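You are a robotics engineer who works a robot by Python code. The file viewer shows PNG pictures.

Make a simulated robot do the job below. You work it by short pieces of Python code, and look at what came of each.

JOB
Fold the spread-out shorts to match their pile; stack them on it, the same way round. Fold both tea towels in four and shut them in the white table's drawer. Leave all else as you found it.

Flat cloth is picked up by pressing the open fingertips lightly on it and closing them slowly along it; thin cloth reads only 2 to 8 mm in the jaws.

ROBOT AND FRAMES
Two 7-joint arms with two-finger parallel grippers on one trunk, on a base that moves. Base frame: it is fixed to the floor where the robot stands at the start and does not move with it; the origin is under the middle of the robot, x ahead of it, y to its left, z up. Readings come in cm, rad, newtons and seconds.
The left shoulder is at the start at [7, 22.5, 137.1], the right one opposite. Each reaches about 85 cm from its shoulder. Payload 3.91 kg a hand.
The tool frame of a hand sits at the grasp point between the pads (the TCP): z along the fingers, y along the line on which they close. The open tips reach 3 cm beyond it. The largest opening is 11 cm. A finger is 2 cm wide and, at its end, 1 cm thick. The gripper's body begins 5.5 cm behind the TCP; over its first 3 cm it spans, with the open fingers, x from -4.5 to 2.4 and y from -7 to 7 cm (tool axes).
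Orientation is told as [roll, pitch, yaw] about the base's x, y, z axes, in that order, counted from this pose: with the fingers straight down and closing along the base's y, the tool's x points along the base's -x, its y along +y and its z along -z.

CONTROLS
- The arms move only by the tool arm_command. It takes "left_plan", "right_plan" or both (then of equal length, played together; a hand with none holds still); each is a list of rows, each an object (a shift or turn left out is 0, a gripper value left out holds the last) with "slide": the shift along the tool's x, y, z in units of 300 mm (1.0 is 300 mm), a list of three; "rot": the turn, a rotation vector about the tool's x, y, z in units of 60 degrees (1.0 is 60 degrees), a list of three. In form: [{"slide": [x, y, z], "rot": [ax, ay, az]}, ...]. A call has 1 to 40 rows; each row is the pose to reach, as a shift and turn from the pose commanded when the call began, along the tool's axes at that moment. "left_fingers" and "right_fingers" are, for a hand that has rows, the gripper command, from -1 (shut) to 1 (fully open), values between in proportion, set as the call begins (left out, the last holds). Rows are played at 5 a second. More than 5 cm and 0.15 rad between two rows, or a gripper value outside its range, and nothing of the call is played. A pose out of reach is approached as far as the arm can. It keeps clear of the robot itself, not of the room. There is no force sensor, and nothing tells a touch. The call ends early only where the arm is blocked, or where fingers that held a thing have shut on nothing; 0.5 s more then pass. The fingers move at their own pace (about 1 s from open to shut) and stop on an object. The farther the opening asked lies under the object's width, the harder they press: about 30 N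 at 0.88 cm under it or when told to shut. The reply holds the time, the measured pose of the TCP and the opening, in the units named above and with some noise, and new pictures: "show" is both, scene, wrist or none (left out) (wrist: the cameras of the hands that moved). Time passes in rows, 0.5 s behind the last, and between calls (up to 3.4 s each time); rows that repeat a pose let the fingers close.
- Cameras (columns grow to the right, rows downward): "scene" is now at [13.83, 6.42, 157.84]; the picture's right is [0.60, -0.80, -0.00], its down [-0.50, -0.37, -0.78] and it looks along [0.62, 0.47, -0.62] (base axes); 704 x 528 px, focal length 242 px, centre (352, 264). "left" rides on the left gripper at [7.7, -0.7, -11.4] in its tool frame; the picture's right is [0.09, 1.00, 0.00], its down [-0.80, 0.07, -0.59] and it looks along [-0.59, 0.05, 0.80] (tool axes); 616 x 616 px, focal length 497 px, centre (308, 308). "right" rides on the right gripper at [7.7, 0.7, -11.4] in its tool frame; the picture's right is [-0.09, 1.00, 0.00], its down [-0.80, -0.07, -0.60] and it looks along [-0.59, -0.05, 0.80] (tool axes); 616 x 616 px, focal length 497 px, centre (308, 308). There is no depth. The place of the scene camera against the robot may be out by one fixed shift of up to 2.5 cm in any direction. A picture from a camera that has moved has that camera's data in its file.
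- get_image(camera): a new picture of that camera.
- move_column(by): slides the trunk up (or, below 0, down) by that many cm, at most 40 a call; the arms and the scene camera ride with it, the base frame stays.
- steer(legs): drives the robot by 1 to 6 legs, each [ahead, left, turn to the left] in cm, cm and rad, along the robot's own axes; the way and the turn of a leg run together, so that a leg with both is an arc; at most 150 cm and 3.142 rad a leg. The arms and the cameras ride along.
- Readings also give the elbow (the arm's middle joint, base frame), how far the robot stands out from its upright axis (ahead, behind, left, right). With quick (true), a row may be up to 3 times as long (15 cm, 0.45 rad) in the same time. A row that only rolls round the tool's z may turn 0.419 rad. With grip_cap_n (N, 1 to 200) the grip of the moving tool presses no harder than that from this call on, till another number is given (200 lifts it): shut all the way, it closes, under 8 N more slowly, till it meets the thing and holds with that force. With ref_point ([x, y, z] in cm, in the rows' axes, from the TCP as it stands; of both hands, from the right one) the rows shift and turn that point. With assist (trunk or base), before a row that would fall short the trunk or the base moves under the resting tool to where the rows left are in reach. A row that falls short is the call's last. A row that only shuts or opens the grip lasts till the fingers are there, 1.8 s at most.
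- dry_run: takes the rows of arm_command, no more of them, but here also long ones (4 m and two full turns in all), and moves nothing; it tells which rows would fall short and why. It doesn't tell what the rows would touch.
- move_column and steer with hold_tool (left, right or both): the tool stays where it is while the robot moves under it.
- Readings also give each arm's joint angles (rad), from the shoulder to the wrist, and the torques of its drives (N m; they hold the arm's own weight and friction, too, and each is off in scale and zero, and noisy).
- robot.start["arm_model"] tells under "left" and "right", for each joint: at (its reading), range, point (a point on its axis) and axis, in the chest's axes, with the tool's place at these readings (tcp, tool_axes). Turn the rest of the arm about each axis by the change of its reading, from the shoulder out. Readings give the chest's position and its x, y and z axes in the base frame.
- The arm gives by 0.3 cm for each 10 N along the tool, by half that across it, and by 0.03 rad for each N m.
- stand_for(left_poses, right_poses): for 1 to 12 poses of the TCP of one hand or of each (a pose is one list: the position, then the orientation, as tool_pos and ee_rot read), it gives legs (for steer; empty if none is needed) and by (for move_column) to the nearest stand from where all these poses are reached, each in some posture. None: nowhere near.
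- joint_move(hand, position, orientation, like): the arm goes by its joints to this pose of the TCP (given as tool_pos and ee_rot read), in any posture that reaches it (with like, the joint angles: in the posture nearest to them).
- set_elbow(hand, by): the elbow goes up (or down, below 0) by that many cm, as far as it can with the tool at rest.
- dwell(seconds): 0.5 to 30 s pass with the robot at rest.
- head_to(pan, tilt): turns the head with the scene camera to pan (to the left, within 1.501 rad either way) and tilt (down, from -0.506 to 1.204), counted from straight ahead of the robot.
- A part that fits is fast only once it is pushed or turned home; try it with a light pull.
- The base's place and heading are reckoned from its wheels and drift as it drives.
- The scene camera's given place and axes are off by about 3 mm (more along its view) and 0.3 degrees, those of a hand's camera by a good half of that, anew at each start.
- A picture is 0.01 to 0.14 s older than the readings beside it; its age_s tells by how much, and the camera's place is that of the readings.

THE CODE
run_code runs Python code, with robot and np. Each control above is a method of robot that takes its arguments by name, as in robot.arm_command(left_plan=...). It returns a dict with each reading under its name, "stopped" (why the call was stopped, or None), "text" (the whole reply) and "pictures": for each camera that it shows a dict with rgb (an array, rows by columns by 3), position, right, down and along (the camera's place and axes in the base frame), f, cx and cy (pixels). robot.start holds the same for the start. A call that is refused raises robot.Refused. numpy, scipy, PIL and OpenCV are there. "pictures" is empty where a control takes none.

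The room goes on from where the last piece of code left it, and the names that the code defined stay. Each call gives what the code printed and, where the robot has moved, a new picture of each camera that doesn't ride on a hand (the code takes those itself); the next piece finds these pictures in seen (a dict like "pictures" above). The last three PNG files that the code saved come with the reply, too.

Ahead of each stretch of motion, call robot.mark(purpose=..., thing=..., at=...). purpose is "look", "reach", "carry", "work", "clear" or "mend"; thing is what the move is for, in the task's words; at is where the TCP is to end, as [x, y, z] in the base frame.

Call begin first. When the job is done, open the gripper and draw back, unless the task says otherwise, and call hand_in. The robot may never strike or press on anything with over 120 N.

Request:
begin()

```text
The code runs in /workdir/runs/start0.
clock: 0.0
left_tool_pos: [42.67, 22.25, 88.39]
left_ee_rot: [0.0, 0.0, 0.0]
left_finger_gap: 11.0
left_joint angles: [-0.087, 0.0, -0.005, 1.728, -0.016, -1.639, 0.021]
left_joint torques: [8.27, 0.05, -0.11, 7.8, 0.01, 0.08, -0.07]
left_elbow: [6.4, 22.5, 107.0]
right_tool_pos: [36.86, -7.21, 93.71]
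right_ee_rot: [-0.002, 0.002, 0.0]
right_finger_gap: 11.0
right_joint angles: [-0.122, 0.077, -0.487, 1.929, 0.042, -1.784, 0.452]
right_joint torques: [2.72, -2.43, 0.2, 7.78, 0.0, -0.06, 0.03]
right_elbow: [5.1, -23.9, 107.1]
trunk travel left (down, up): [-86.6, 7.4]
robot x, y, heading: [-0.33, 0.22, -0.001]
stands out: [47.0, 26.0, 29.0, 30.0]
chest position: [0.34, 0.05, 137.07]
chest axes: [[1.0, 0.0, -0.0025], [0.0, 1.0, -0.0004], [0.0025, 0.0004, 1.0]]
head pan, tilt: [0.646, 0.672]
at 0 s; pictures: scene
```

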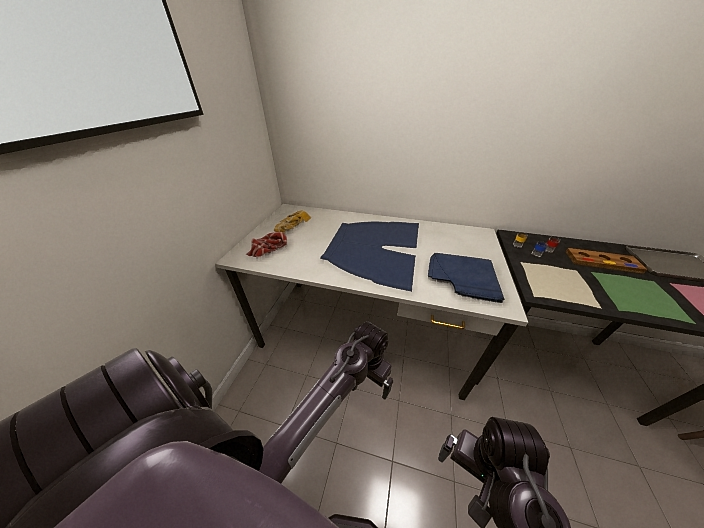

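```python
import json, os
from PIL import Image
s=robot.start
for k,v in s.items():
    if k not in('pictures','text'): print(k, v)
print(s['text'])
p=s['pictures']['scene']
print({k:v for k,v in p.items() if k!='rgb'})
im=Image.fromarray(p['rgb']); im.crop((200,170,560,370)).resize((1440,800),Image.LANCZOS).save('a.png')
print(dir(robot))
```

```text
stopped None
clock 0.0
left_tool_pos [42.67, 22.25, 88.39]
left_ee_rot [0.0, 0.0, 0.0]
left_finger_gap 11.0
left_joint angles [-0.087, 0.0, -0.005, 1.728, -0.016, -1.639, 0.021]
left_joint torques [8.27, 0.05, -0.11, 7.8, 0.01, 0.08, -0.07]
left_elbow [6.4, 22.5, 107.0]
right_tool_pos [36.86, -7.21, 93.71]
right_ee_rot [-0.002, 0.002, 0.0]
right_finger_gap 11.0
right_joint angles [-0.122, 0.077, -0.487, 1.929, 0.042, -1.784, 0.452]
right_joint torques [2.72, -2.43, 0.2, 7.78, 0.0, -0.06, 0.03]
right_elbow [5.1, -23.9, 107.1]
trunk travel left (down, up) [-86.6, 7.4]
robot x, y, heading [-0.33, 0.22, -0.001]
stands out [47.0, 26.0, 29.0, 30.0]
chest position [0.34, 0.05, 137.07]
chest axes [[1.0, 0.0, -0.0025], [0.0, 1.0, -0.0004], [0.0025, 0.0004, 1.0]]
head pan, tilt [0.646, 0.672]
arm_model {'left': {'at': [-0.08744, 0.0, -0.00454, 1.72735, -0.01553, -1.63834, 0.02042], 'range': [[-1.15192, 2.96706], [-0.40143, 2.56563], [-2.56563, 2.56563], [0.03491, 2.51327], [-1.46608, 1.46608], [-2.00713, 2.00713], [-3.00197, 3.00197]], 'point': [[6.66, 15.45, 0.04], [6.66, 22.45, 0.04], [5.9, 22.45, -8.92], [6.11, 22.45, -30.02], [34.68, 22.32, -29.97], [42.16, 22.17, -29.44], [42.18, 22.18, -34.94]], 'axis': [[0.0, -1.0, -0.0004], [0.9964, 0.0, -0.0849], [0.0849, -0.0005, 0.9964], [-0.0046, -1.0, -0.0001], [-0.0716, 0.0003, 0.9974], [-0.0201, -0.9998, -0.0012], [-0.0041, -0.0011, 1.0]], 'slides': [False, False, False, False, False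, False, False], 'tcp': [42.24, 22.19, -48.44], 'tool_axes': [[-1.0, -0.0003, -0.0041], [-0.0003, 1.0, 0.0011], [0.0041, 0.0011, -1.0]]}, 'right': {'at': [-0.12147, 0.07645, -0.48764, 1.92824, 0.04224, -1.78425, 0.45256], 'range': [[-1.15192, 2.96706], [-0.40143, 2.56563], [-2.56563, 2.56563], [0.03491, 2.51327], [-1.46608, 1.46608], [-2.00713, 2.00713], [-3.00197, 3.00197]], 'point': [[6.66, -15.55, 0.03], [6.66, -22.55, 0.03], [5.6, -23.24, -8.88], [4.86, -23.9, -29.96], [29.73, -10.48, -25.78], [36.32, -7.28, -24.17], [36.34, -7.28, -29.67]], 'axis': [[0.0, -1.0, -0.0004], [-0.9929, 0.0, 0.1187], [-0.1184, -0.076, -0.9901], [0.4733, -0.8809, 0.0111], [0.1945, 0.0923, -0.9766], [0.4365, -0.8997, 0.002], [0.004, -0.0002, -1.0]], 'slides': [False, False, False, False, False, False, False], 'tcp': [36.4, -7.29, -43.17], 'tool_axes': [[-1.0, 0.0008, -0.004], [0.0008, 1.0, -0.0002], [0.004, -0.0002, -1.0]]}}
clock: 0.0
left_tool_pos: [42.67, 22.25, 88.39]
left_ee_rot: [0.0, 0.0, 0.0]
left_finger_gap: 11.0
left_joint angles: [-0.087, 0.0, -0.005, 1.728, -0.016, -1.639, 0.021]
left_joint torques: [8.27, 0.05, -0.11, 7.8, 0.01, 0.08, -0.07]
left_elbow: [6.4, 22.5, 107.0]
right_tool_pos: [36.86, -7.21, 93.71]
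right_ee_rot: [-0.002, 0.002, 0.0]
right_finger_gap: 11.0
right_joint angles: [-0.122, 0.077, -0.487, 1.929, 0.042, -1.784, 0.452]
right_joint torques: [2.72, -2.43, 0.2, 7.78, 0.0, -0.06, 0.03]
right_elbow: [5.1, -23.9, 107.1]
trunk travel left (down, up): [-86.6, 7.4]
robot x, y, heading: [-0.33, 0.22, -0.001]
stands out: [47.0, 26.0, 29.0, 30.0]
chest position: [0.34, 0.05, 137.07]
chest axes: [[1.0, 0.0, -0.0025], [0.0, 1.0, -0.0004], [0.0025, 0.0004, 1.0]]
head pan, tilt: [0.646, 0.672]
{'position': array([ 13.83,   6.42, 157.84]), 'right': array([ 0.6013, -0.799 , -0.0012]), 'down': array([-0.4988, -0.3743, -0.7817]), 'along': array([ 0.6242,  0.4707, -0.6236]), 'f': 241.6, 'cx': 352.0, 'cy': 264.0, 'age_s': 0.095}
['Refused', '__class__', '__copy__', '__deepcopy__', '__delattr__', '__dict__', '__dir__', '__doc__', '__eq__', '__firstlineno__', '__format__', '__ge__', '__getattr__', '__getattribute__', '__getstate__', '__gt__', '__hash__', '__init__', '__init_subclass__', '__le__', '__lt__', '__module__', '__ne__', '__new__', '__reduce__', '__reduce_ex__', '__repr__', '__setattr__', '__sizeof__', '__static_attributes__', '__str__', '__subclasshook__', '__weakref__', '_answer', '_n', 'start']
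at 0 s; pictures: a.png
```

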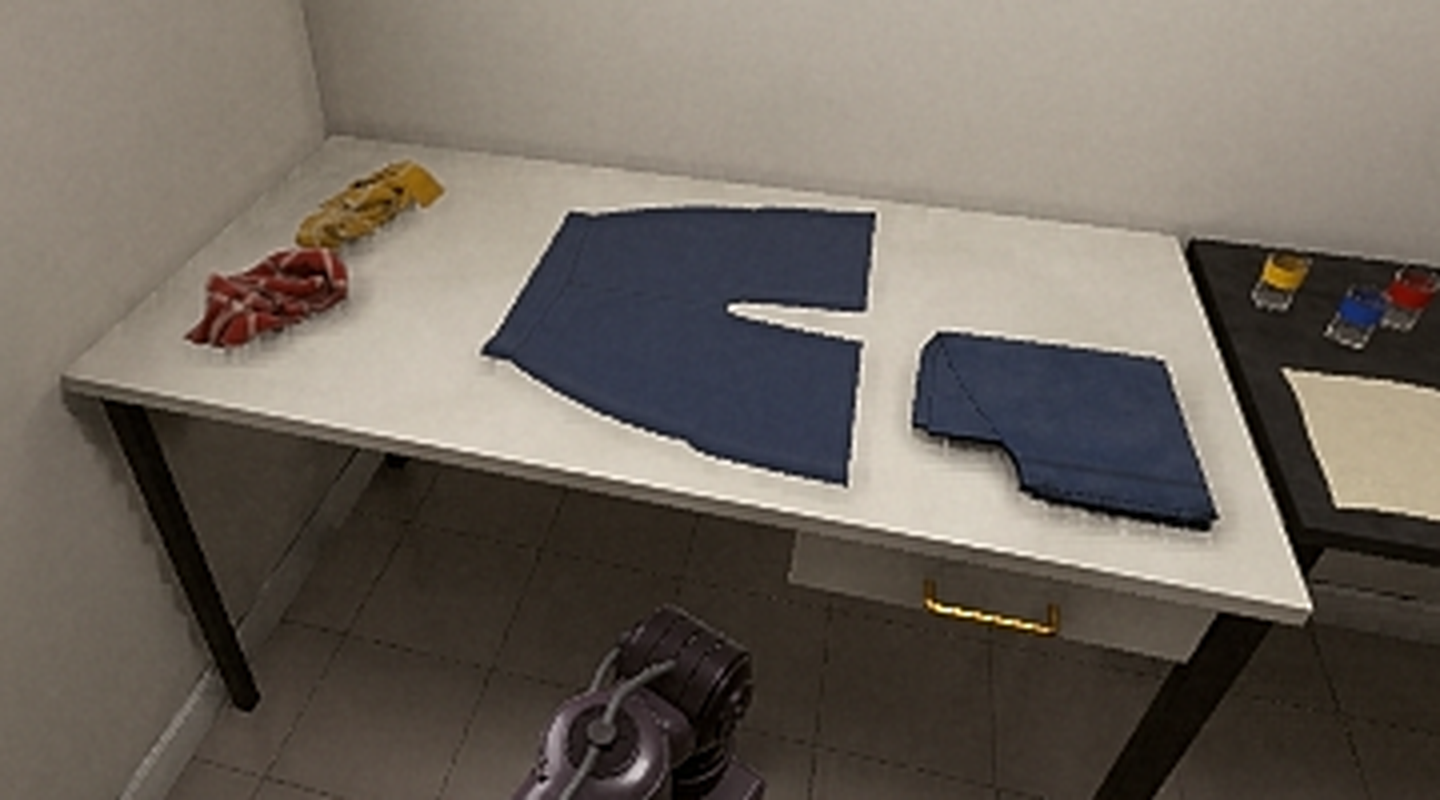

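```python
def ray(p,u,v):
    d=np.array(p['along'])+np.array(p['right'])*(u-p['cx'])/p['f']+np.array(p['down'])*(v-p['cy'])/p['f']
    return d
def hit(p,u,v,z):
    d=ray(p,u,v); o=np.array(p['position']); return o+d*(z-o[2])/d[2]
def proj(p,X):
    d=np.array(X)-np.array(p['position']); w=d@p['along']
    return np.array([p['cx']+p['f']*(d@p['right'])/w, p['cy']+p['f']*(d@p['down'])/w])
np.set_printoptions(precision=2,suppress=True,linewidth=160)
p0=p
print('feet',hit(p,262,347,0),hit(p,462,399,0),hit(p,298,287,0))
for z in (70,75,80):
    print(z,[hit(p,*q,z) for q in [(215.5,264),(527.5,321.5),(494.5,229),(282.5,204)]])
    print('  leg tops',hit(p,230,271,z-3),hit(p,511,325,z-3))
```

```text
feet [ 54.34 119.66   0.  ] [105.96  -8.79   0.  ] [113.89 145.24   0.  ]
70 [array([ 53.94, 136.45,  70.  ]), array([115.95, -15.12,  70.  ]), array([194.49,  15.64,  70.  ]), array([131.55, 168.85,  70.  ])]
  leg tops [ 56.9  127.89  67.  ] [112.65 -10.12  67.  ]
75 [array([ 51.66, 129.05,  75.  ]), array([110.14, -13.9 ,  75.  ]), array([184.21,  15.12,  75.  ]), array([124.85, 159.6 ,  75.  ])]
  leg tops [ 54.53 121.2   72.  ] [107.21  -9.21  72.  ]
80 [array([ 49.38, 121.65,  80.  ]), array([104.32, -12.67,  80.  ]), array([173.93,  14.59,  80.  ]), array([118.15, 150.36,  80.  ])]
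  leg tops [ 52.16 114.52  77.  ] [101.78  -8.3   77.  ]
at 0 s; pictures: none, as the robot has not moved
```

```python
import cv2
TH=np.arctan2(58.48,142.95); TO=np.array([110.14,-13.9])
def setT():
    global EX,EY
    EX=np.array([np.cos(TH),np.sin(TH),0]); EY=np.array([-np.sin(TH),np.cos(TH),0])
setT()
def T2B(x,y,z): return np.array([TO[0],TO[1],0])+EX*x+EY*y+np.array([0,0,z])
def B2T(P):
    d=np.array(P,float)-np.array([TO[0],TO[1],0]); return np.array([d@EX,d@EY,d[2]])
def ortho(p,z,x0,x1,y0,y1,s=8,grid=10,name=None):
    # up = +x (table), left = +y
    W=int((y1-y0)*s);H=int((x1-x0)*s)
    yy=y1-(np.arange(W)+.5)/s; xx=x1-(np.arange(H)+.5)/s
    Y,X=np.meshgrid(yy,xx)
    P=np.array([TO[0],TO[1],z])+X[...,None]*EX+Y[...,None]*EY-np.array(p['position'])
    w=P@np.array(p['along']); w=np.where(w<1e-3,1e-3,w)
    u=p['cx']+p['f']*(P@np.array(p['right']))/w; v=p['cy']+p['f']*(P@np.array(p['down']))/w
    o=cv2.remap(np.ascontiguousarray(p['rgb']),(u-.5).astype('f4'),(v-.5).astype('f4'),cv2.INTER_CUBIC)
    if grid:
        g=o.copy()
        for x in np.arange(np.ceil(x0/grid)*grid,x1,grid):
            r=int((x1-x)*s); cv2.line(g,(0,r),(W,r),(0,255,255),1); cv2.putText(o,'%g'%x,(2,r-2),0,.45,(255,0,0),1);cv2.putText(g,'%g'%x,(2,r-2),0,.45,(255,0,0),1)
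        for y in np.arange(np.ceil(y0/grid)*grid,y1,grid):
            c=int((y1-y)*s); cv2.line(g,(c,0),(c,H),(0,255,255),1); cv2.putText(o,'%g'%y,(c+2,12),0,.45,(255,0,0),1);cv2.putText(g,'%g'%y,(c+2,12),0,.45,(255,0,0),1)
        o=cv2.addWeighted(o,.7,g,.3,0)
    if name: Image.fromarray(o).save(name)
    return o
_=ortho(p0,75,-15,90,-15,170,name='a.png')
print(TH,B2T([0,0,0]))
```

```text
0.388321442062617 [-96.68  54.57   0.  ]
at 0 s; pictures: a.png
```

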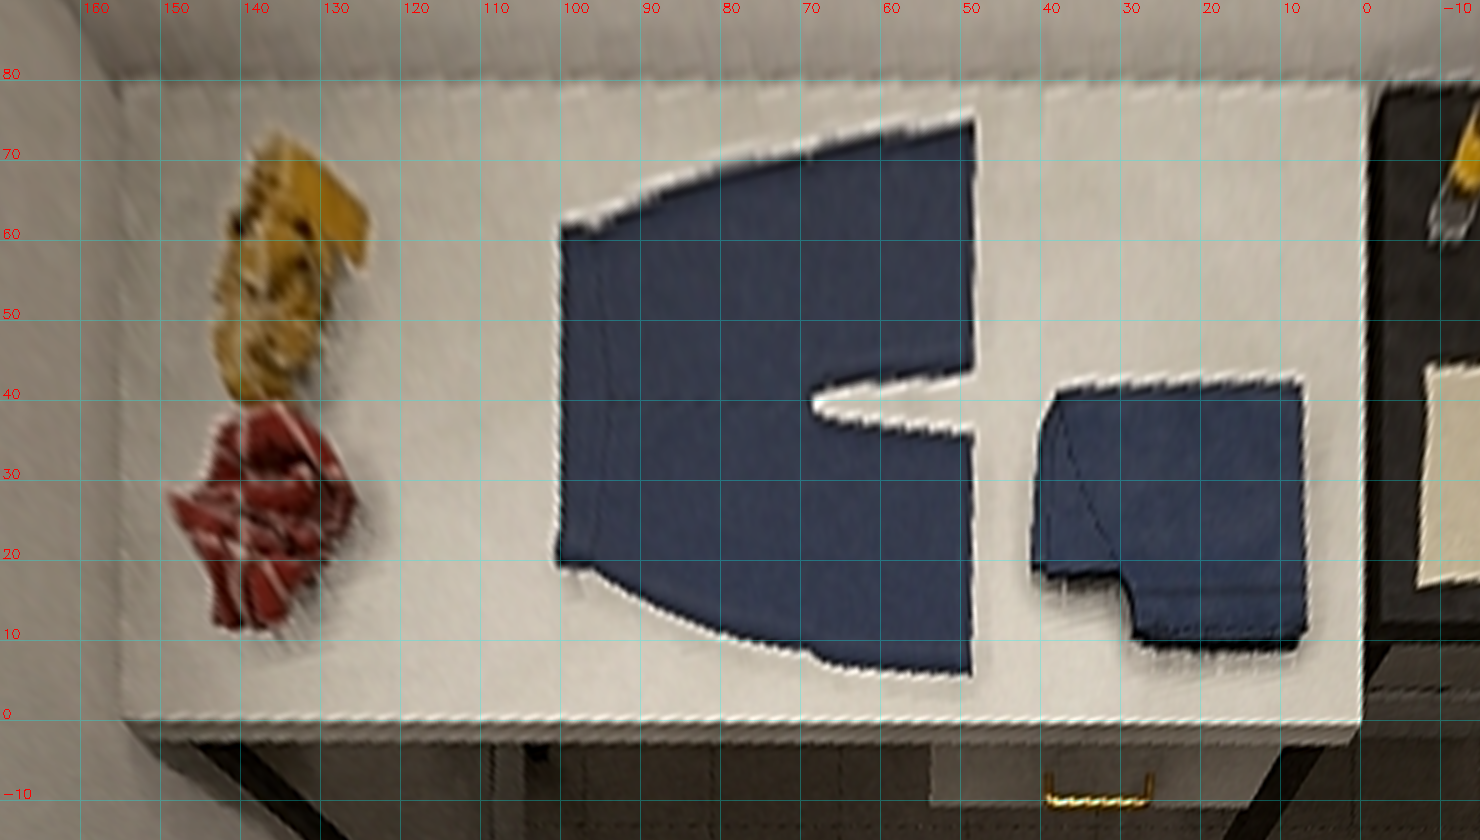

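```python
import time
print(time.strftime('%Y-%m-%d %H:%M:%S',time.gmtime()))
r=robot.get_image(camera='left'); print(r.keys()); 
a=r['pictures']['left']; b=robot.get_image(camera='right')['pictures']['right']
print({k:v for k,v in a.items() if k!='rgb'})
Image.fromarray(np.hstack([a['rgb'],b['rgb']])).save('a.png')
# average several scene frames
fr=[robot.get_image(camera='scene')['pictures']['scene'] for i in range(8)]
print(robot.get_image(camera='scene')['clock'])
av=np.mean([f['rgb'] for f in fr],0)
g=(np.clip(av/255*2.0,0,1)**.9*255).astype('u1')
Image.fromarray(g).crop((410,240,520,315)).resize((1320,900),Image.LANCZOS).save('b.png')
```

```text
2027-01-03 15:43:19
dict_keys(['stopped', 'text', 'taken', 'pictures'])
{'position': array([34.95, 21.61, 99.87]), 'right': array([-0.09,  1.  ,  0.  ]), 'down': array([0.8 , 0.07, 0.59]), 'along': array([ 0.59,  0.05, -0.8 ]), 'f': 497.0, 'cx': 308.0, 'cy': 308.0, 'age_s': 0.083}
Traceback (most recent call last):
  File "code4", line 10, in <module>
    print(robot.get_image(camera='scene')['clock'])
          ~~~~~~~~~~~~~~~~~~~~~~~~~~~~~~~^^^^^^^^^
KeyError: 'clock'
at 0 s; pictures: a.png
```

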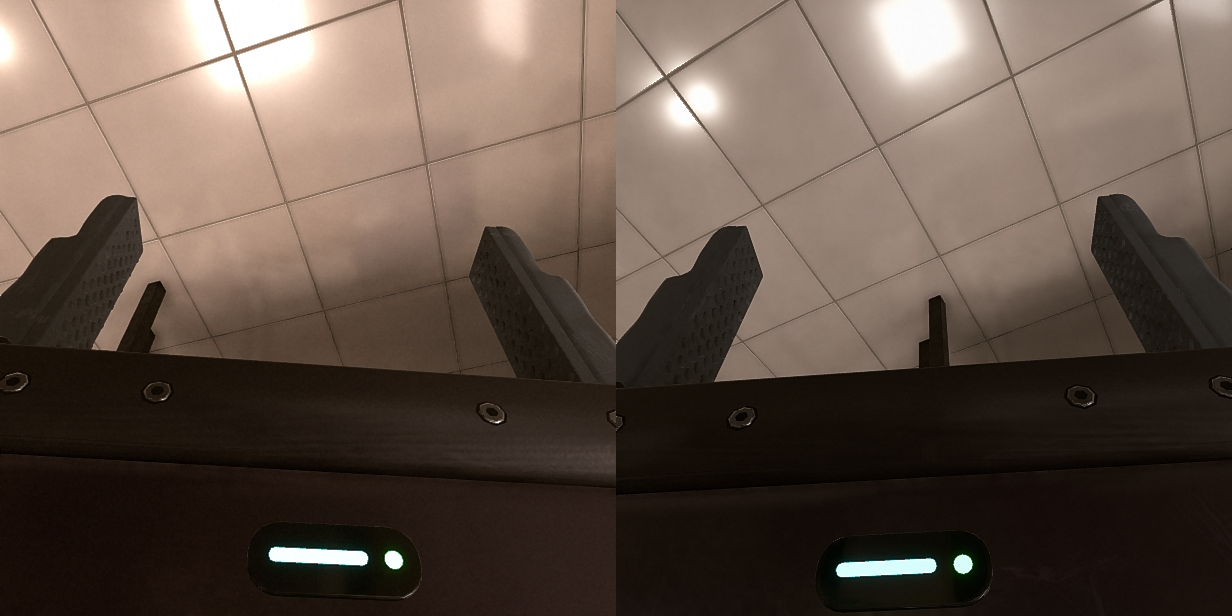

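```python
def avg(cam='scene',n=8):
    fr=[robot.get_image(camera=cam)['pictures'][cam] for i in range(n)]
    q=dict(fr[0]); q['rgb']=np.mean([f['rgb'] for f in fr],0).round().astype('u1'); return q
def bright(a,k=2.0,g=.9): return (np.clip(a/255*k,0,1)**g*255).astype('u1')
q=avg()
Image.fromarray(bright(q['rgb'])).crop((410,240,520,315)).resize((1320,900),Image.LANCZOS).save('b.png')
Image.fromarray(bright(q['rgb'],1.5)).crop((230,195,330,270)).resize((1200,900),Image.LANCZOS).save('a.png')
```

```text
at 0 s; pictures: b.png, a.png
```

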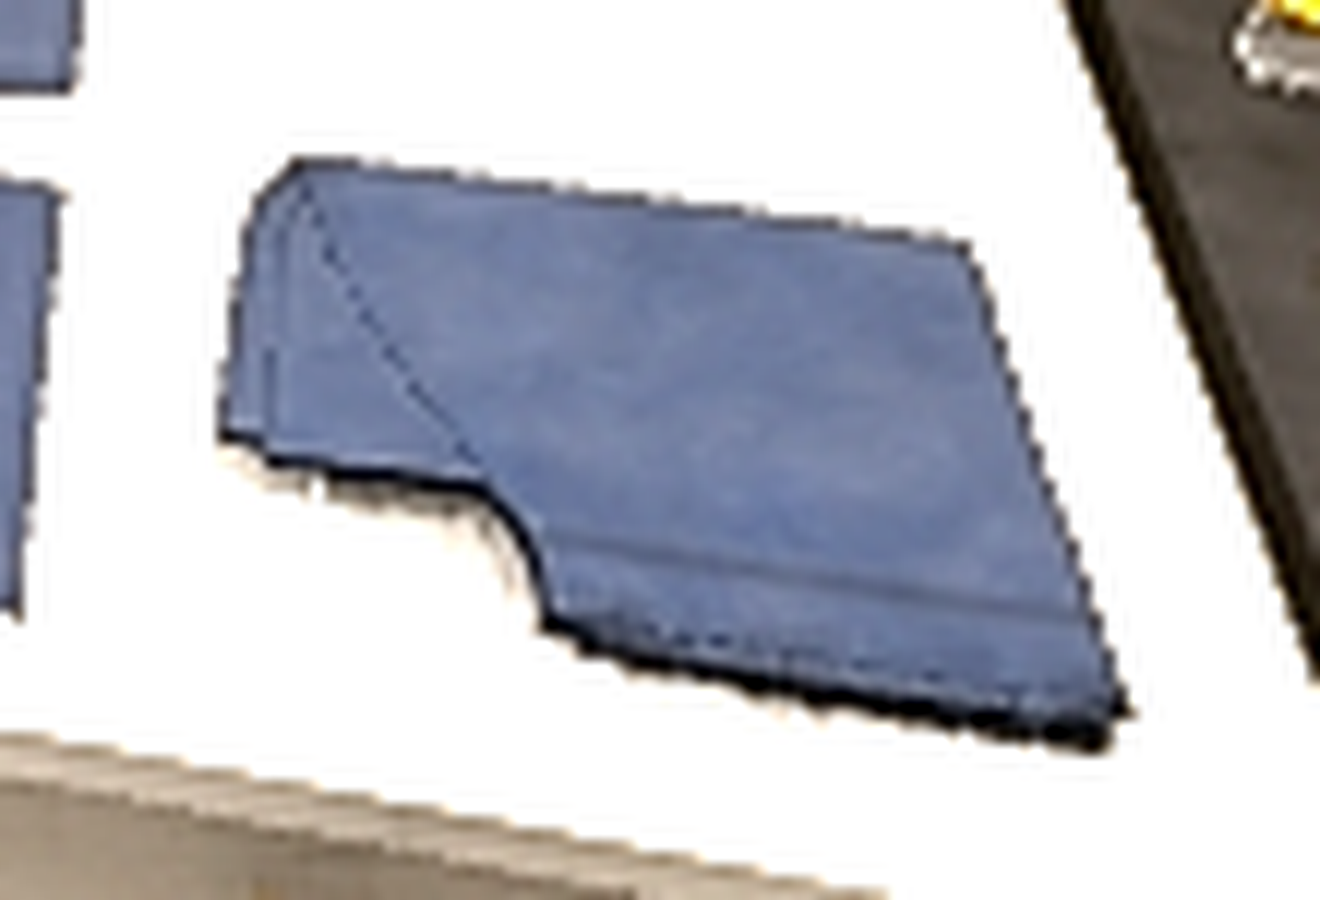

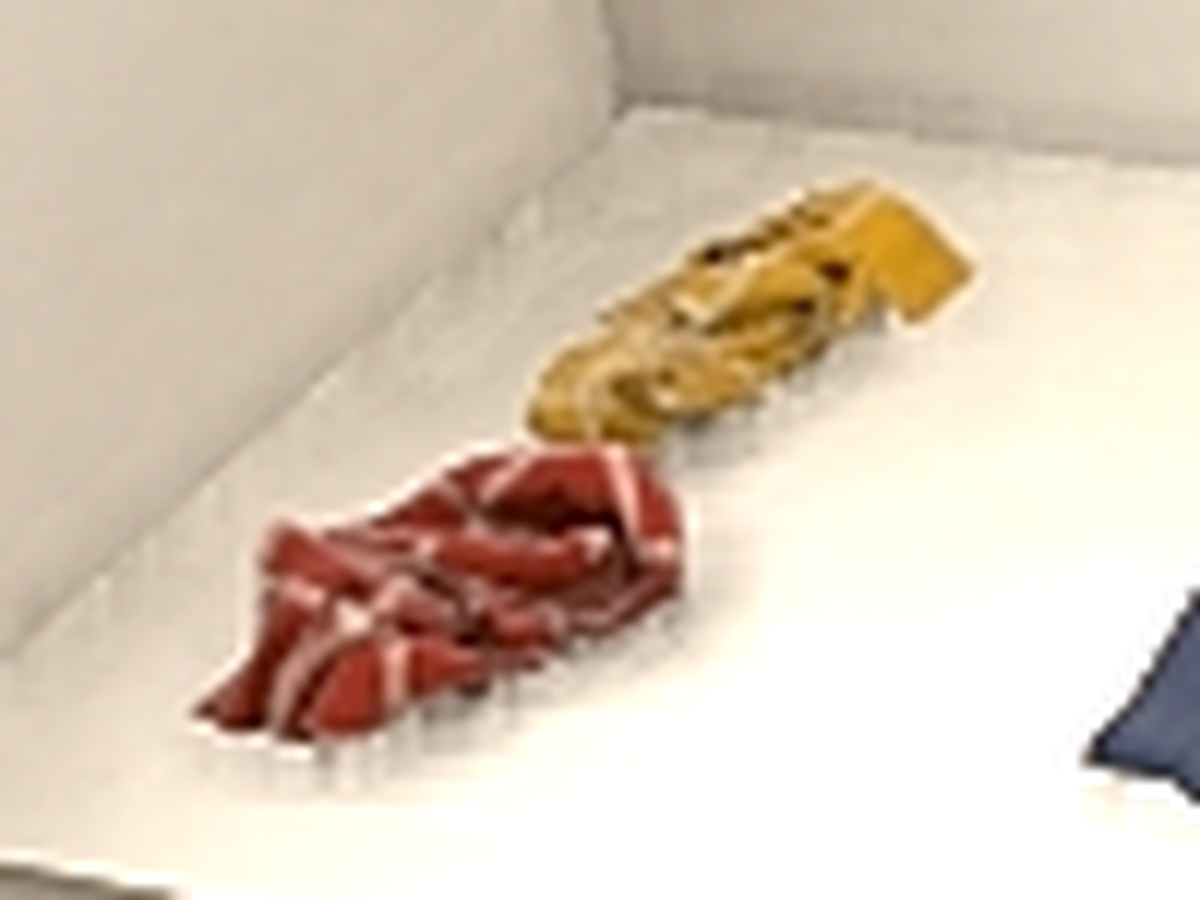

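```python
from scipy.spatial.transform import Rotation as Rot
S=dict(robot.start)
def upd(r):
    global S
    for k,v in r.items():
        if k!='pictures': S[k]=v
    if r.get('stopped'): print('STOPPED:',r['stopped'])
    return r
def base_T():
    x,y,h=S['robot x, y, heading']; q=B2T([x,y,0]); return np.array([q[0],q[1],h-TH])
def leg_to(tx,ty,th=0):
    x,y,h=S['robot x, y, heading']; P=T2B(tx,ty,0); d=P[:2]-[x,y]
    d=np.array([[np.cos(h),np.sin(h)],[-np.sin(h),np.cos(h)]])@d; t=TH+th-h
    if abs(t)>1e-4:
        M=np.array([[np.sin(t),-(1-np.cos(t))],[1-np.cos(t),np.sin(t)]])/t; d=np.linalg.solve(M,d)
    return [float(d[0]),float(d[1]),float(t)]
L=leg_to(-42,62); print(L)
robot.mark(purpose='reach',thing='spread-out shorts',at=T2B(0,84,88).tolist())
r=upd(robot.steer(legs=[L])); print(r['text'])
r=upd(robot.head_to(pan=0,tilt=0.95))
print(base_T())
```

```text
[52.82078553442975, 17.700117760349492, 0.389321442062617]
clock: 3.8
left_tool_pos: [78.96, 64.65, 88.45]
left_ee_rot: [0.0, 0.0, 0.389]
left_finger_gap: 11.0
left_joint angles: [-0.087, 0.0, -0.003, 1.728, -0.016, -1.639, 0.019]
left_joint torques: [8.64, 0.86, -0.16, 7.48, 0.04, 0.18, -0.07]
left_elbow: [45.4, 51.2, 107.0]
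right_tool_pos: [84.74, 35.17, 93.73]
right_ee_rot: [-0.002, 0.002, 0.387]
right_finger_gap: 11.0
right_joint angles: [-0.122, 0.077, -0.487, 1.929, 0.042, -1.785, 0.452]
right_joint torques: [3.14, -2.76, 0.47, 7.49, -0.06, 0.05, -0.01]
right_elbow: [61.7, 7.8, 107.1]
trunk travel left (down, up): [-86.6, 7.4]
robot x, y, heading: [48.46, 28.01, 0.391]
stands out: [47.0, 26.0, 29.0, 30.0]
chest position: [48.18, 28.05, 137.07]
chest axes: [[0.9255, 0.3787, -0.0016], [-0.3787, 0.9255, 0.0001], [0.0015, 0.0005, 1.0]]
head pan, tilt: [0.646, 0.672]
[-41.19  62.15   0.  ]
at 5 s; pictures: scene
```

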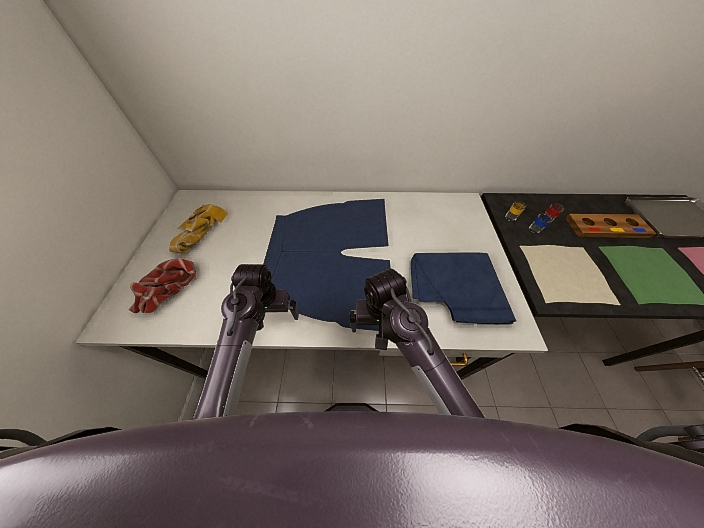

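```python
p1=avg(); print({k:v for k,v in p1.items() if k!='rgb'})
for z in (74,75,76,77):
    print(z,[B2T(hit(p1,*q,z)) for q in [(76.5,342.5),(547.5,350.5),(479.5,193),(178,190)]])
q=dict(p1); q['rgb']=bright(p1['rgb'],1.4)
_=ortho(q,75,-15,90,-15,170,name='a.png')
Image.fromarray(bright(p1['rgb'])).crop((400,240,530,335)).resize((1300,950),Image.LANCZOS).save('b.png')
a=avg('left',4);b=avg('right',4)
Image.fromarray(np.hstack([a['rgb'],b['rgb']])).save('c.png')
print(B2T(hit(p1,352,403,20)),B2T(hit(p1,352,403,30)),B2T(hit(p1,352,403,10)))
```

```text
{'position': array([ 61.04,  33.39, 155.15]), 'right': array([ 0.38, -0.93,  0.  ]), 'down': array([-0.75, -0.31, -0.58]), 'along': array([ 0.54,  0.22, -0.81]), 'f': 241.6, 'cx': 352.0, 'cy': 264.0, 'age_s': 0.069}
74 [array([ -1.91, 154.57,  74.  ]), array([-4.55, -1.96, 74.  ]), array([75.96, -4.32, 74.  ]), array([ 78.38, 154.16,  74.  ])]
75 [array([ -2.22, 153.44,  75.  ]), array([-4.84, -1.17, 75.  ]), array([74.68, -3.5 , 75.  ]), array([ 77.08, 153.03,  75.  ])]
76 [array([ -2.54, 152.3 ,  76.  ]), array([-5.12, -0.37, 76.  ]), array([73.41, -2.67, 76.  ]), array([ 75.77, 151.89,  76.  ])]
77 [array([ -2.86, 151.16,  77.  ]), array([-5.4 ,  0.42, 77.  ]), array([72.13, -1.85, 77.  ]), array([ 74.47, 150.76,  77.  ])]
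[-14.27  62.3   20.  ] [-15.25  62.31  30.  ] [-13.29  62.3   10.  ]
at 5 s; pictures: a.png, b.png, c.png
```

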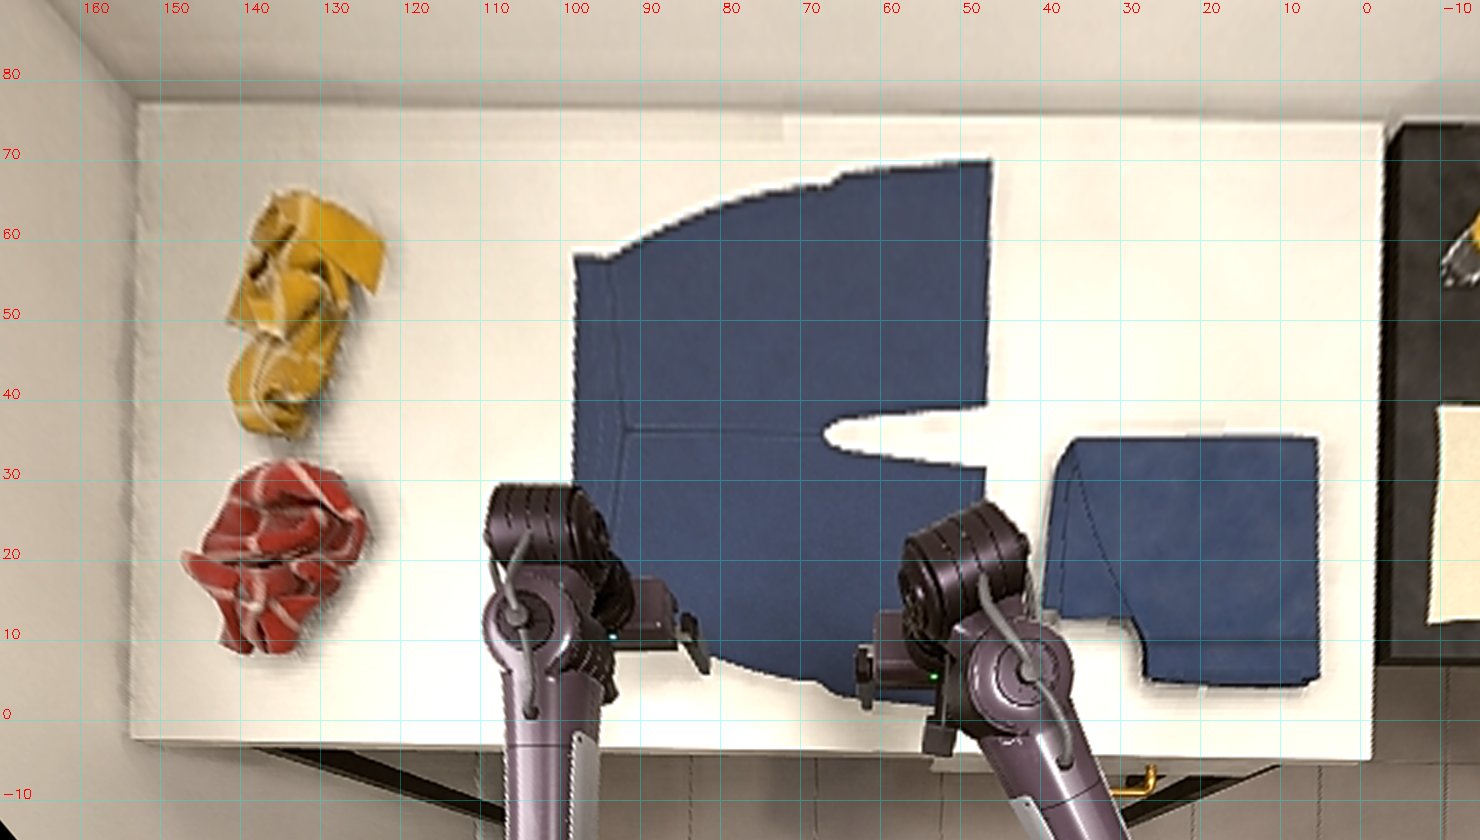

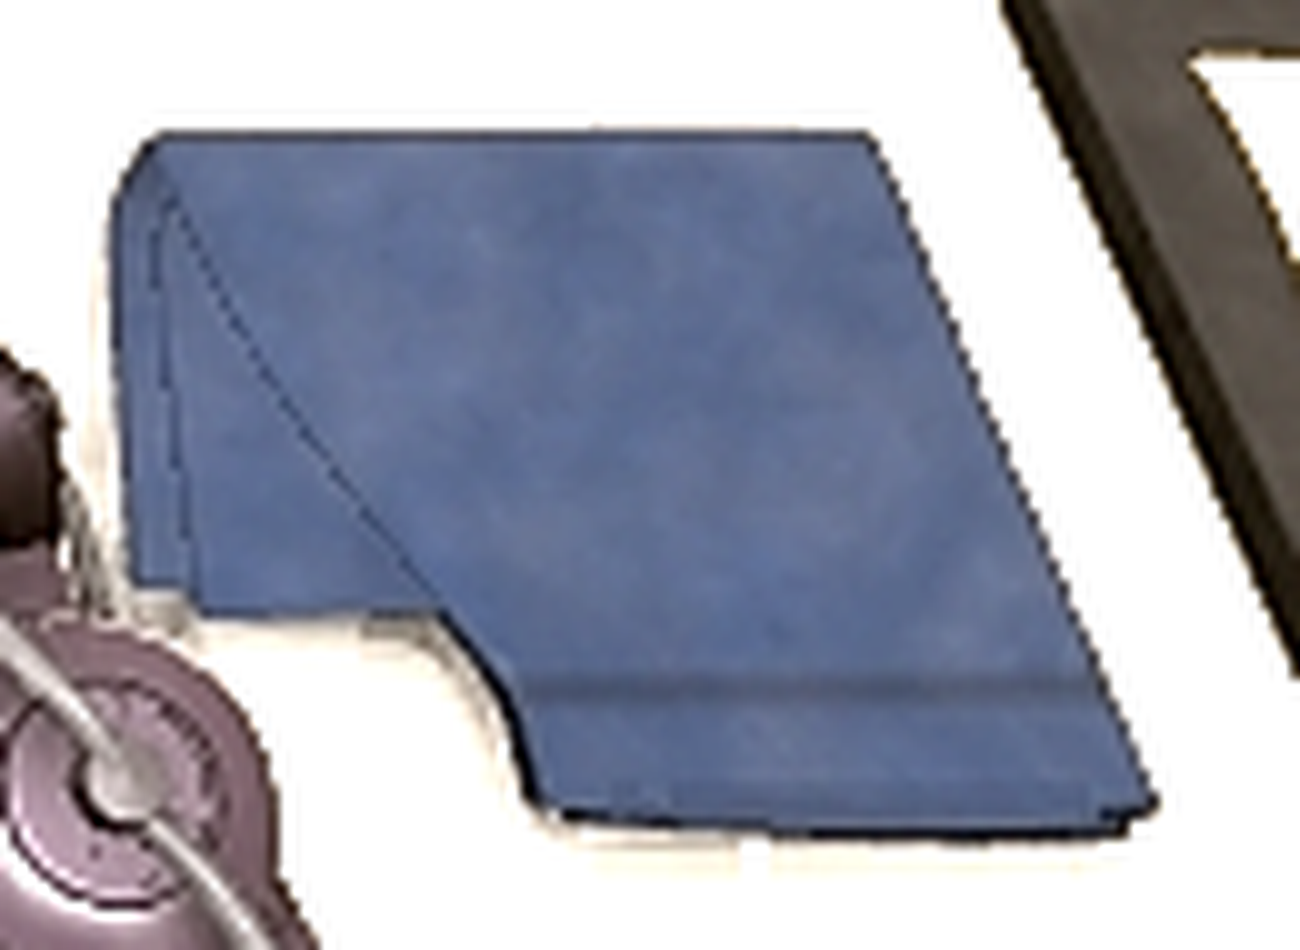

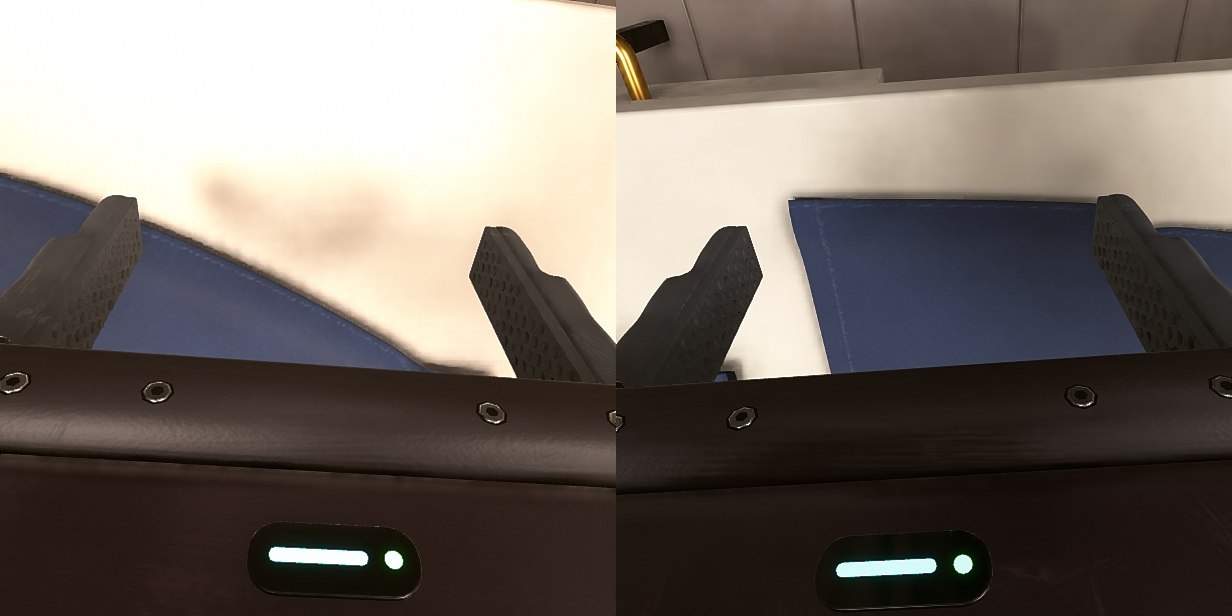

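```python
R0=np.diag([-1.,1.,-1.])
def Rof(rpy): return Rot.from_euler('xyz',rpy).as_matrix()@R0
def rpyof(R): return Rot.from_matrix(R@R0.T).as_euler('xyz')
def pose(h): return np.array(S[h+'_tool_pos'],float),Rof(S[h+'_ee_rot'])
def zoom(p,box,k,pts=(),name='a.png',br=1.0):
    im=np.array(Image.fromarray(bright(p['rgb'],br,.9) if br!=1 else p['rgb']).crop(box).resize(((box[2]-box[0])*k,(box[3]-box[1])*k),Image.BICUBIC))
    for X in pts:
        u=proj(p,X); cv2.circle(im,(int((u[0]-box[0])*k),int((u[1]-box[1])*k)),3,(0,255,0),-1)
    if name: Image.fromarray(im).save(name)
    return im
pts=[]
for h in('left','right'):
    P,R=pose(h)
    for sy in(-1,1):
        for sx in(-1,1):
            pts.append(P+R@[sx*1,sy*5.5,3]); pts.append(P+R@[sx*1,sy*6.5,3])
_=zoom(p1,(265,280,395,360),11,pts,br=2.2)
_=zoom(p1,(265,280,395,360),11,[],name='b.png',br=2.2)
o1=ortho(a,75,-10,25,40,105,s=20,grid=5); o2=ortho(b,75,-10,25,40,105,s=20,grid=5); o3=ortho(p1,75,-10,25,40,105,s=20,grid=5)
Image.fromarray(np.vstack([np.hstack([o1[:,:600],o2[:,600:]]),o3])).save('c.png')
```

```text
at 5 s; pictures: a.png, b.png, c.png
```

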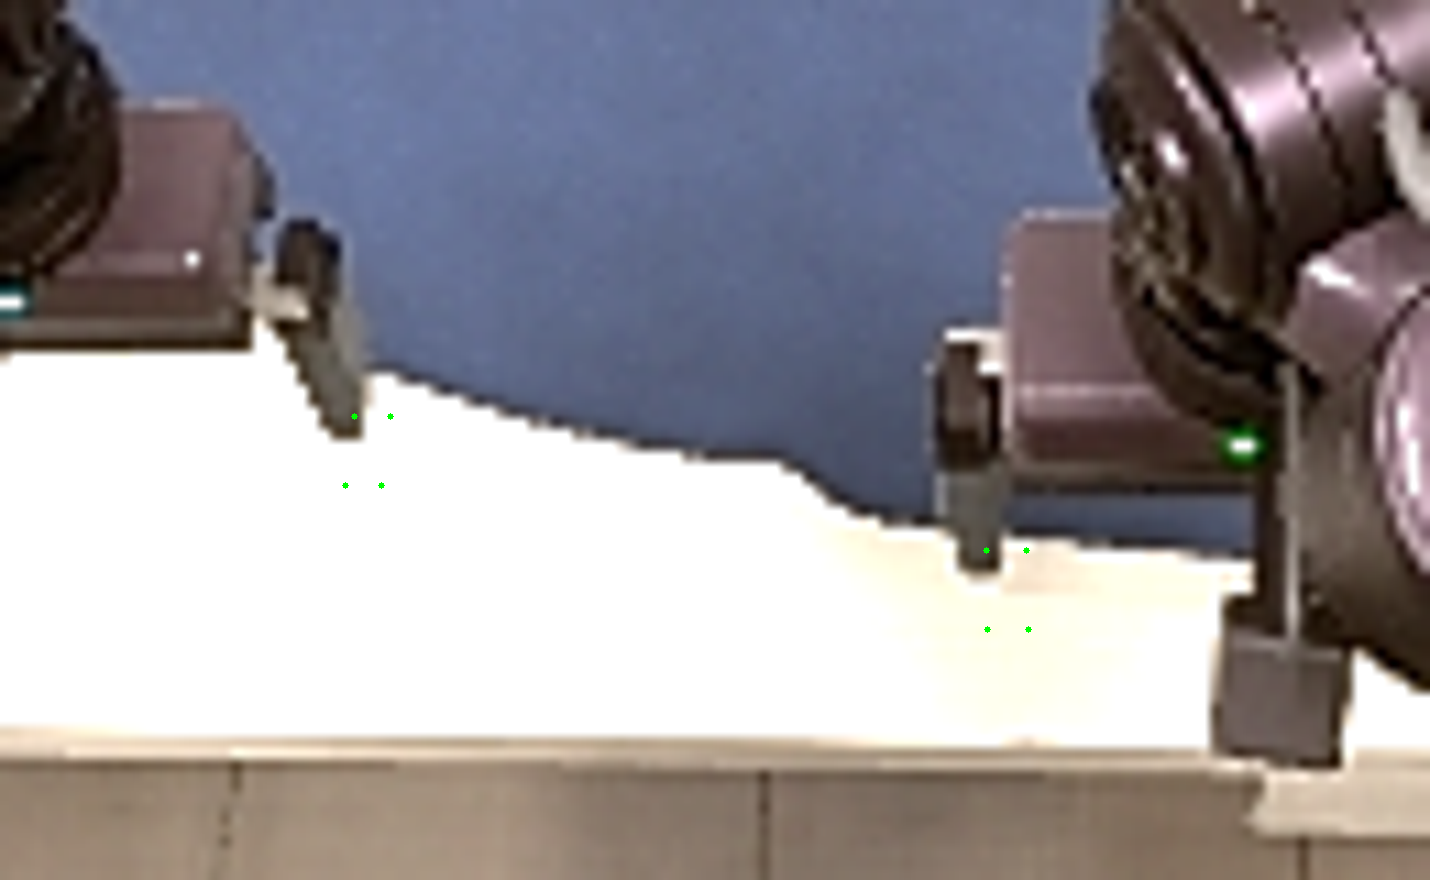

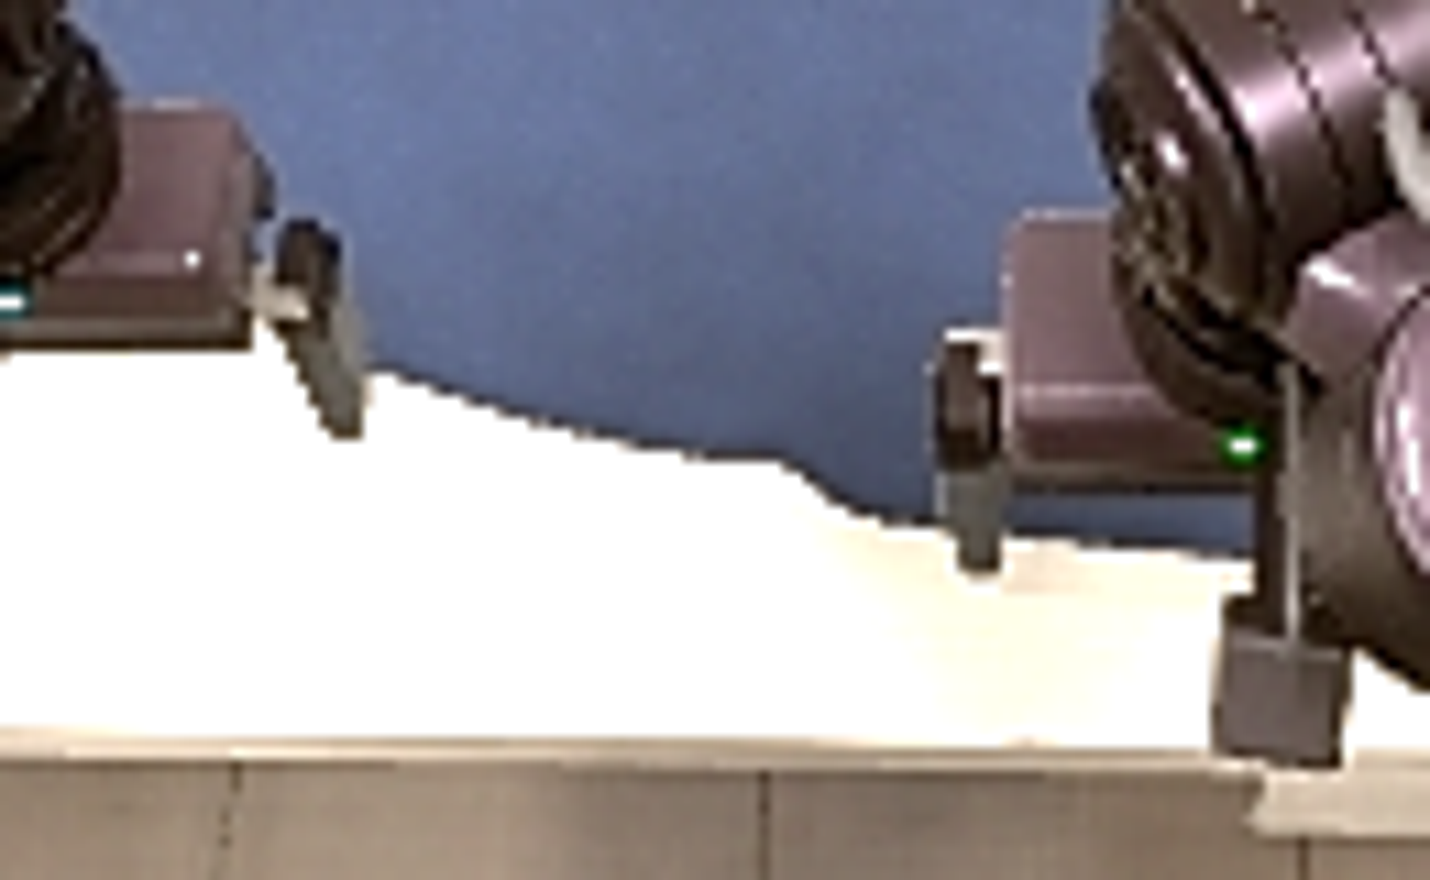

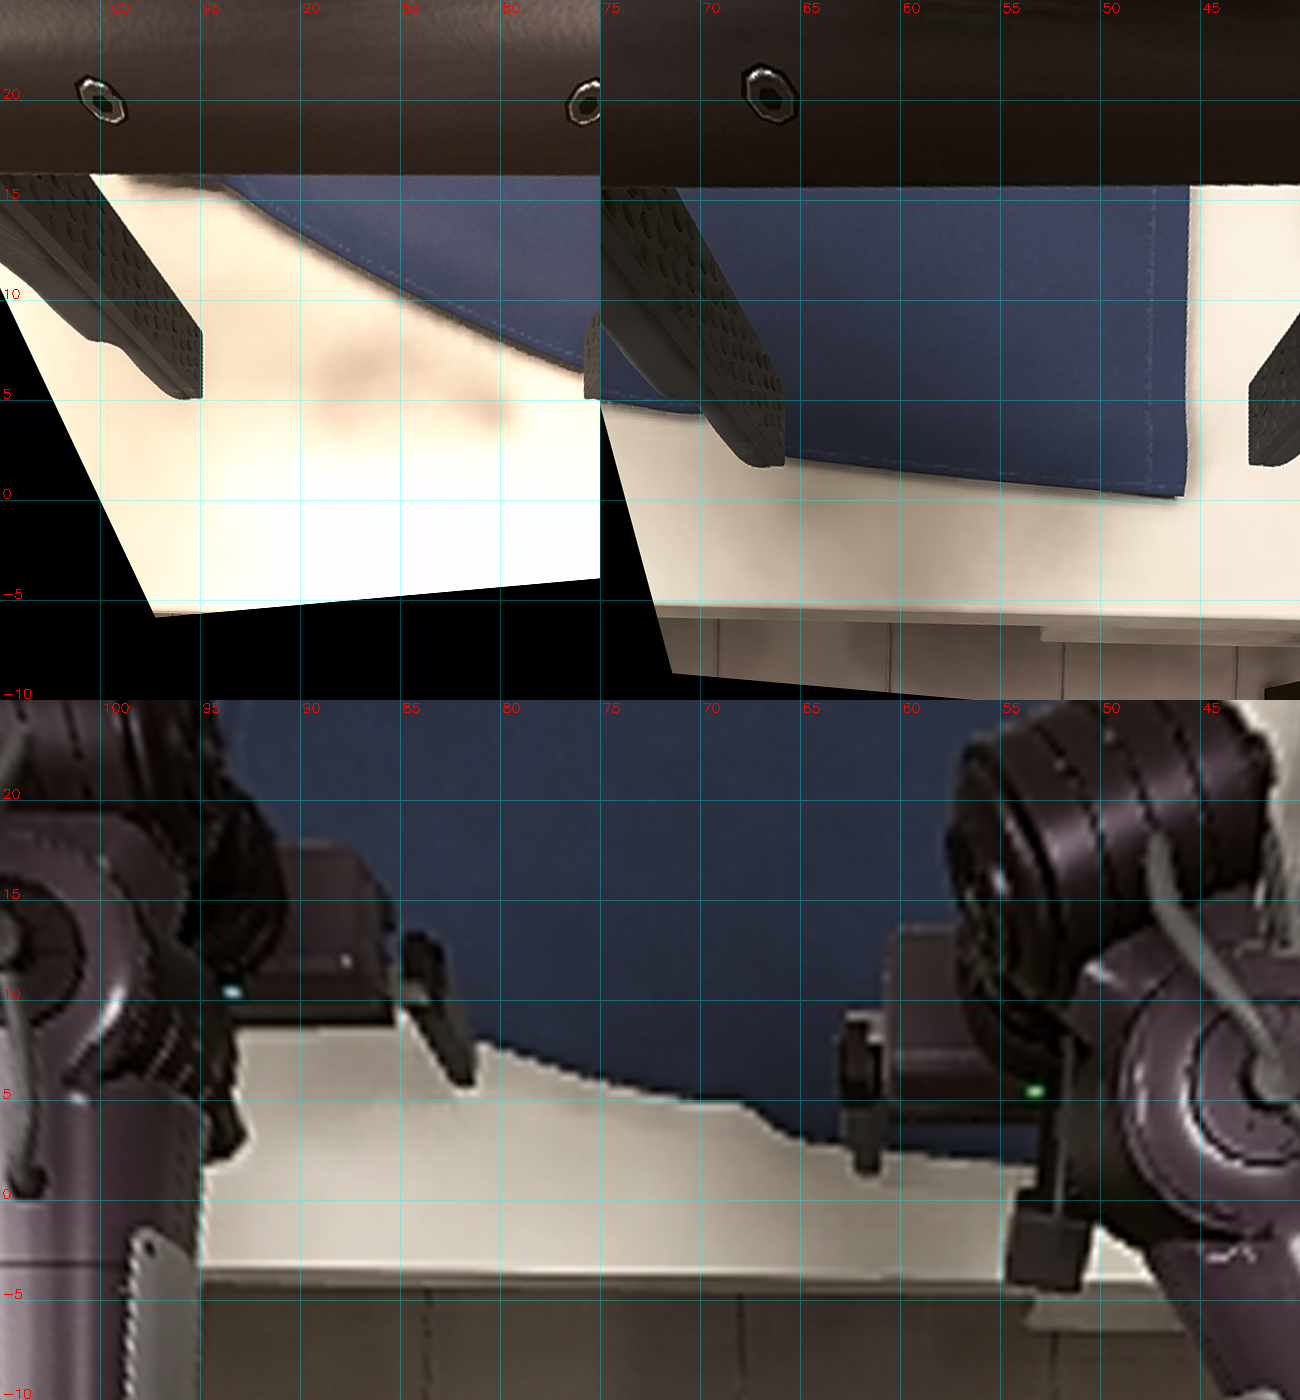

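```python
o=ortho(p1,0,-15,35,-100,130,s=6,grid=0); Image.fromarray(bright(o,2)).save('a.png')
row=o[int((35-8)*6):int((35+5)*6)].astype(float).mean((0,2))
from scipy.signal import find_peaks
from scipy.ndimage import gaussian_filter1d as gf
d=gf(row,12)-gf(row,2); pk,_=find_peaks(d,prominence=1.5); print(130-(pk+.5)/6)
o=ortho(b,0,-8,3,0,120,s=10,grid=0); Image.fromarray(bright(o,2)).save('b.png')
row=o[20:50].astype(float).mean((0,2)); d=gf(row,12)-gf(row,2); pk,_=find_peaks(d,prominence=1.5); print(120-(pk+.5)/10)
print(B2T(p1['position']),B2T(a['position']),B2T(b['position']))
```

```text
[128.92 125.25 103.75  73.42  65.42  42.92  26.42  14.42   2.75  -1.92  -7.25 -17.75 -40.25 -48.42 -60.92 -78.75 -83.42 -92.08]
[110.65 102.35  76.35  72.25  67.05  51.05  42.05  26.85  15.75  11.75   6.05]
[-27.54  62.36 155.15] [-6.7  83.94 99.88] [-12.46  55.8  105.07]
at 5 s; pictures: a.png, b.png
```

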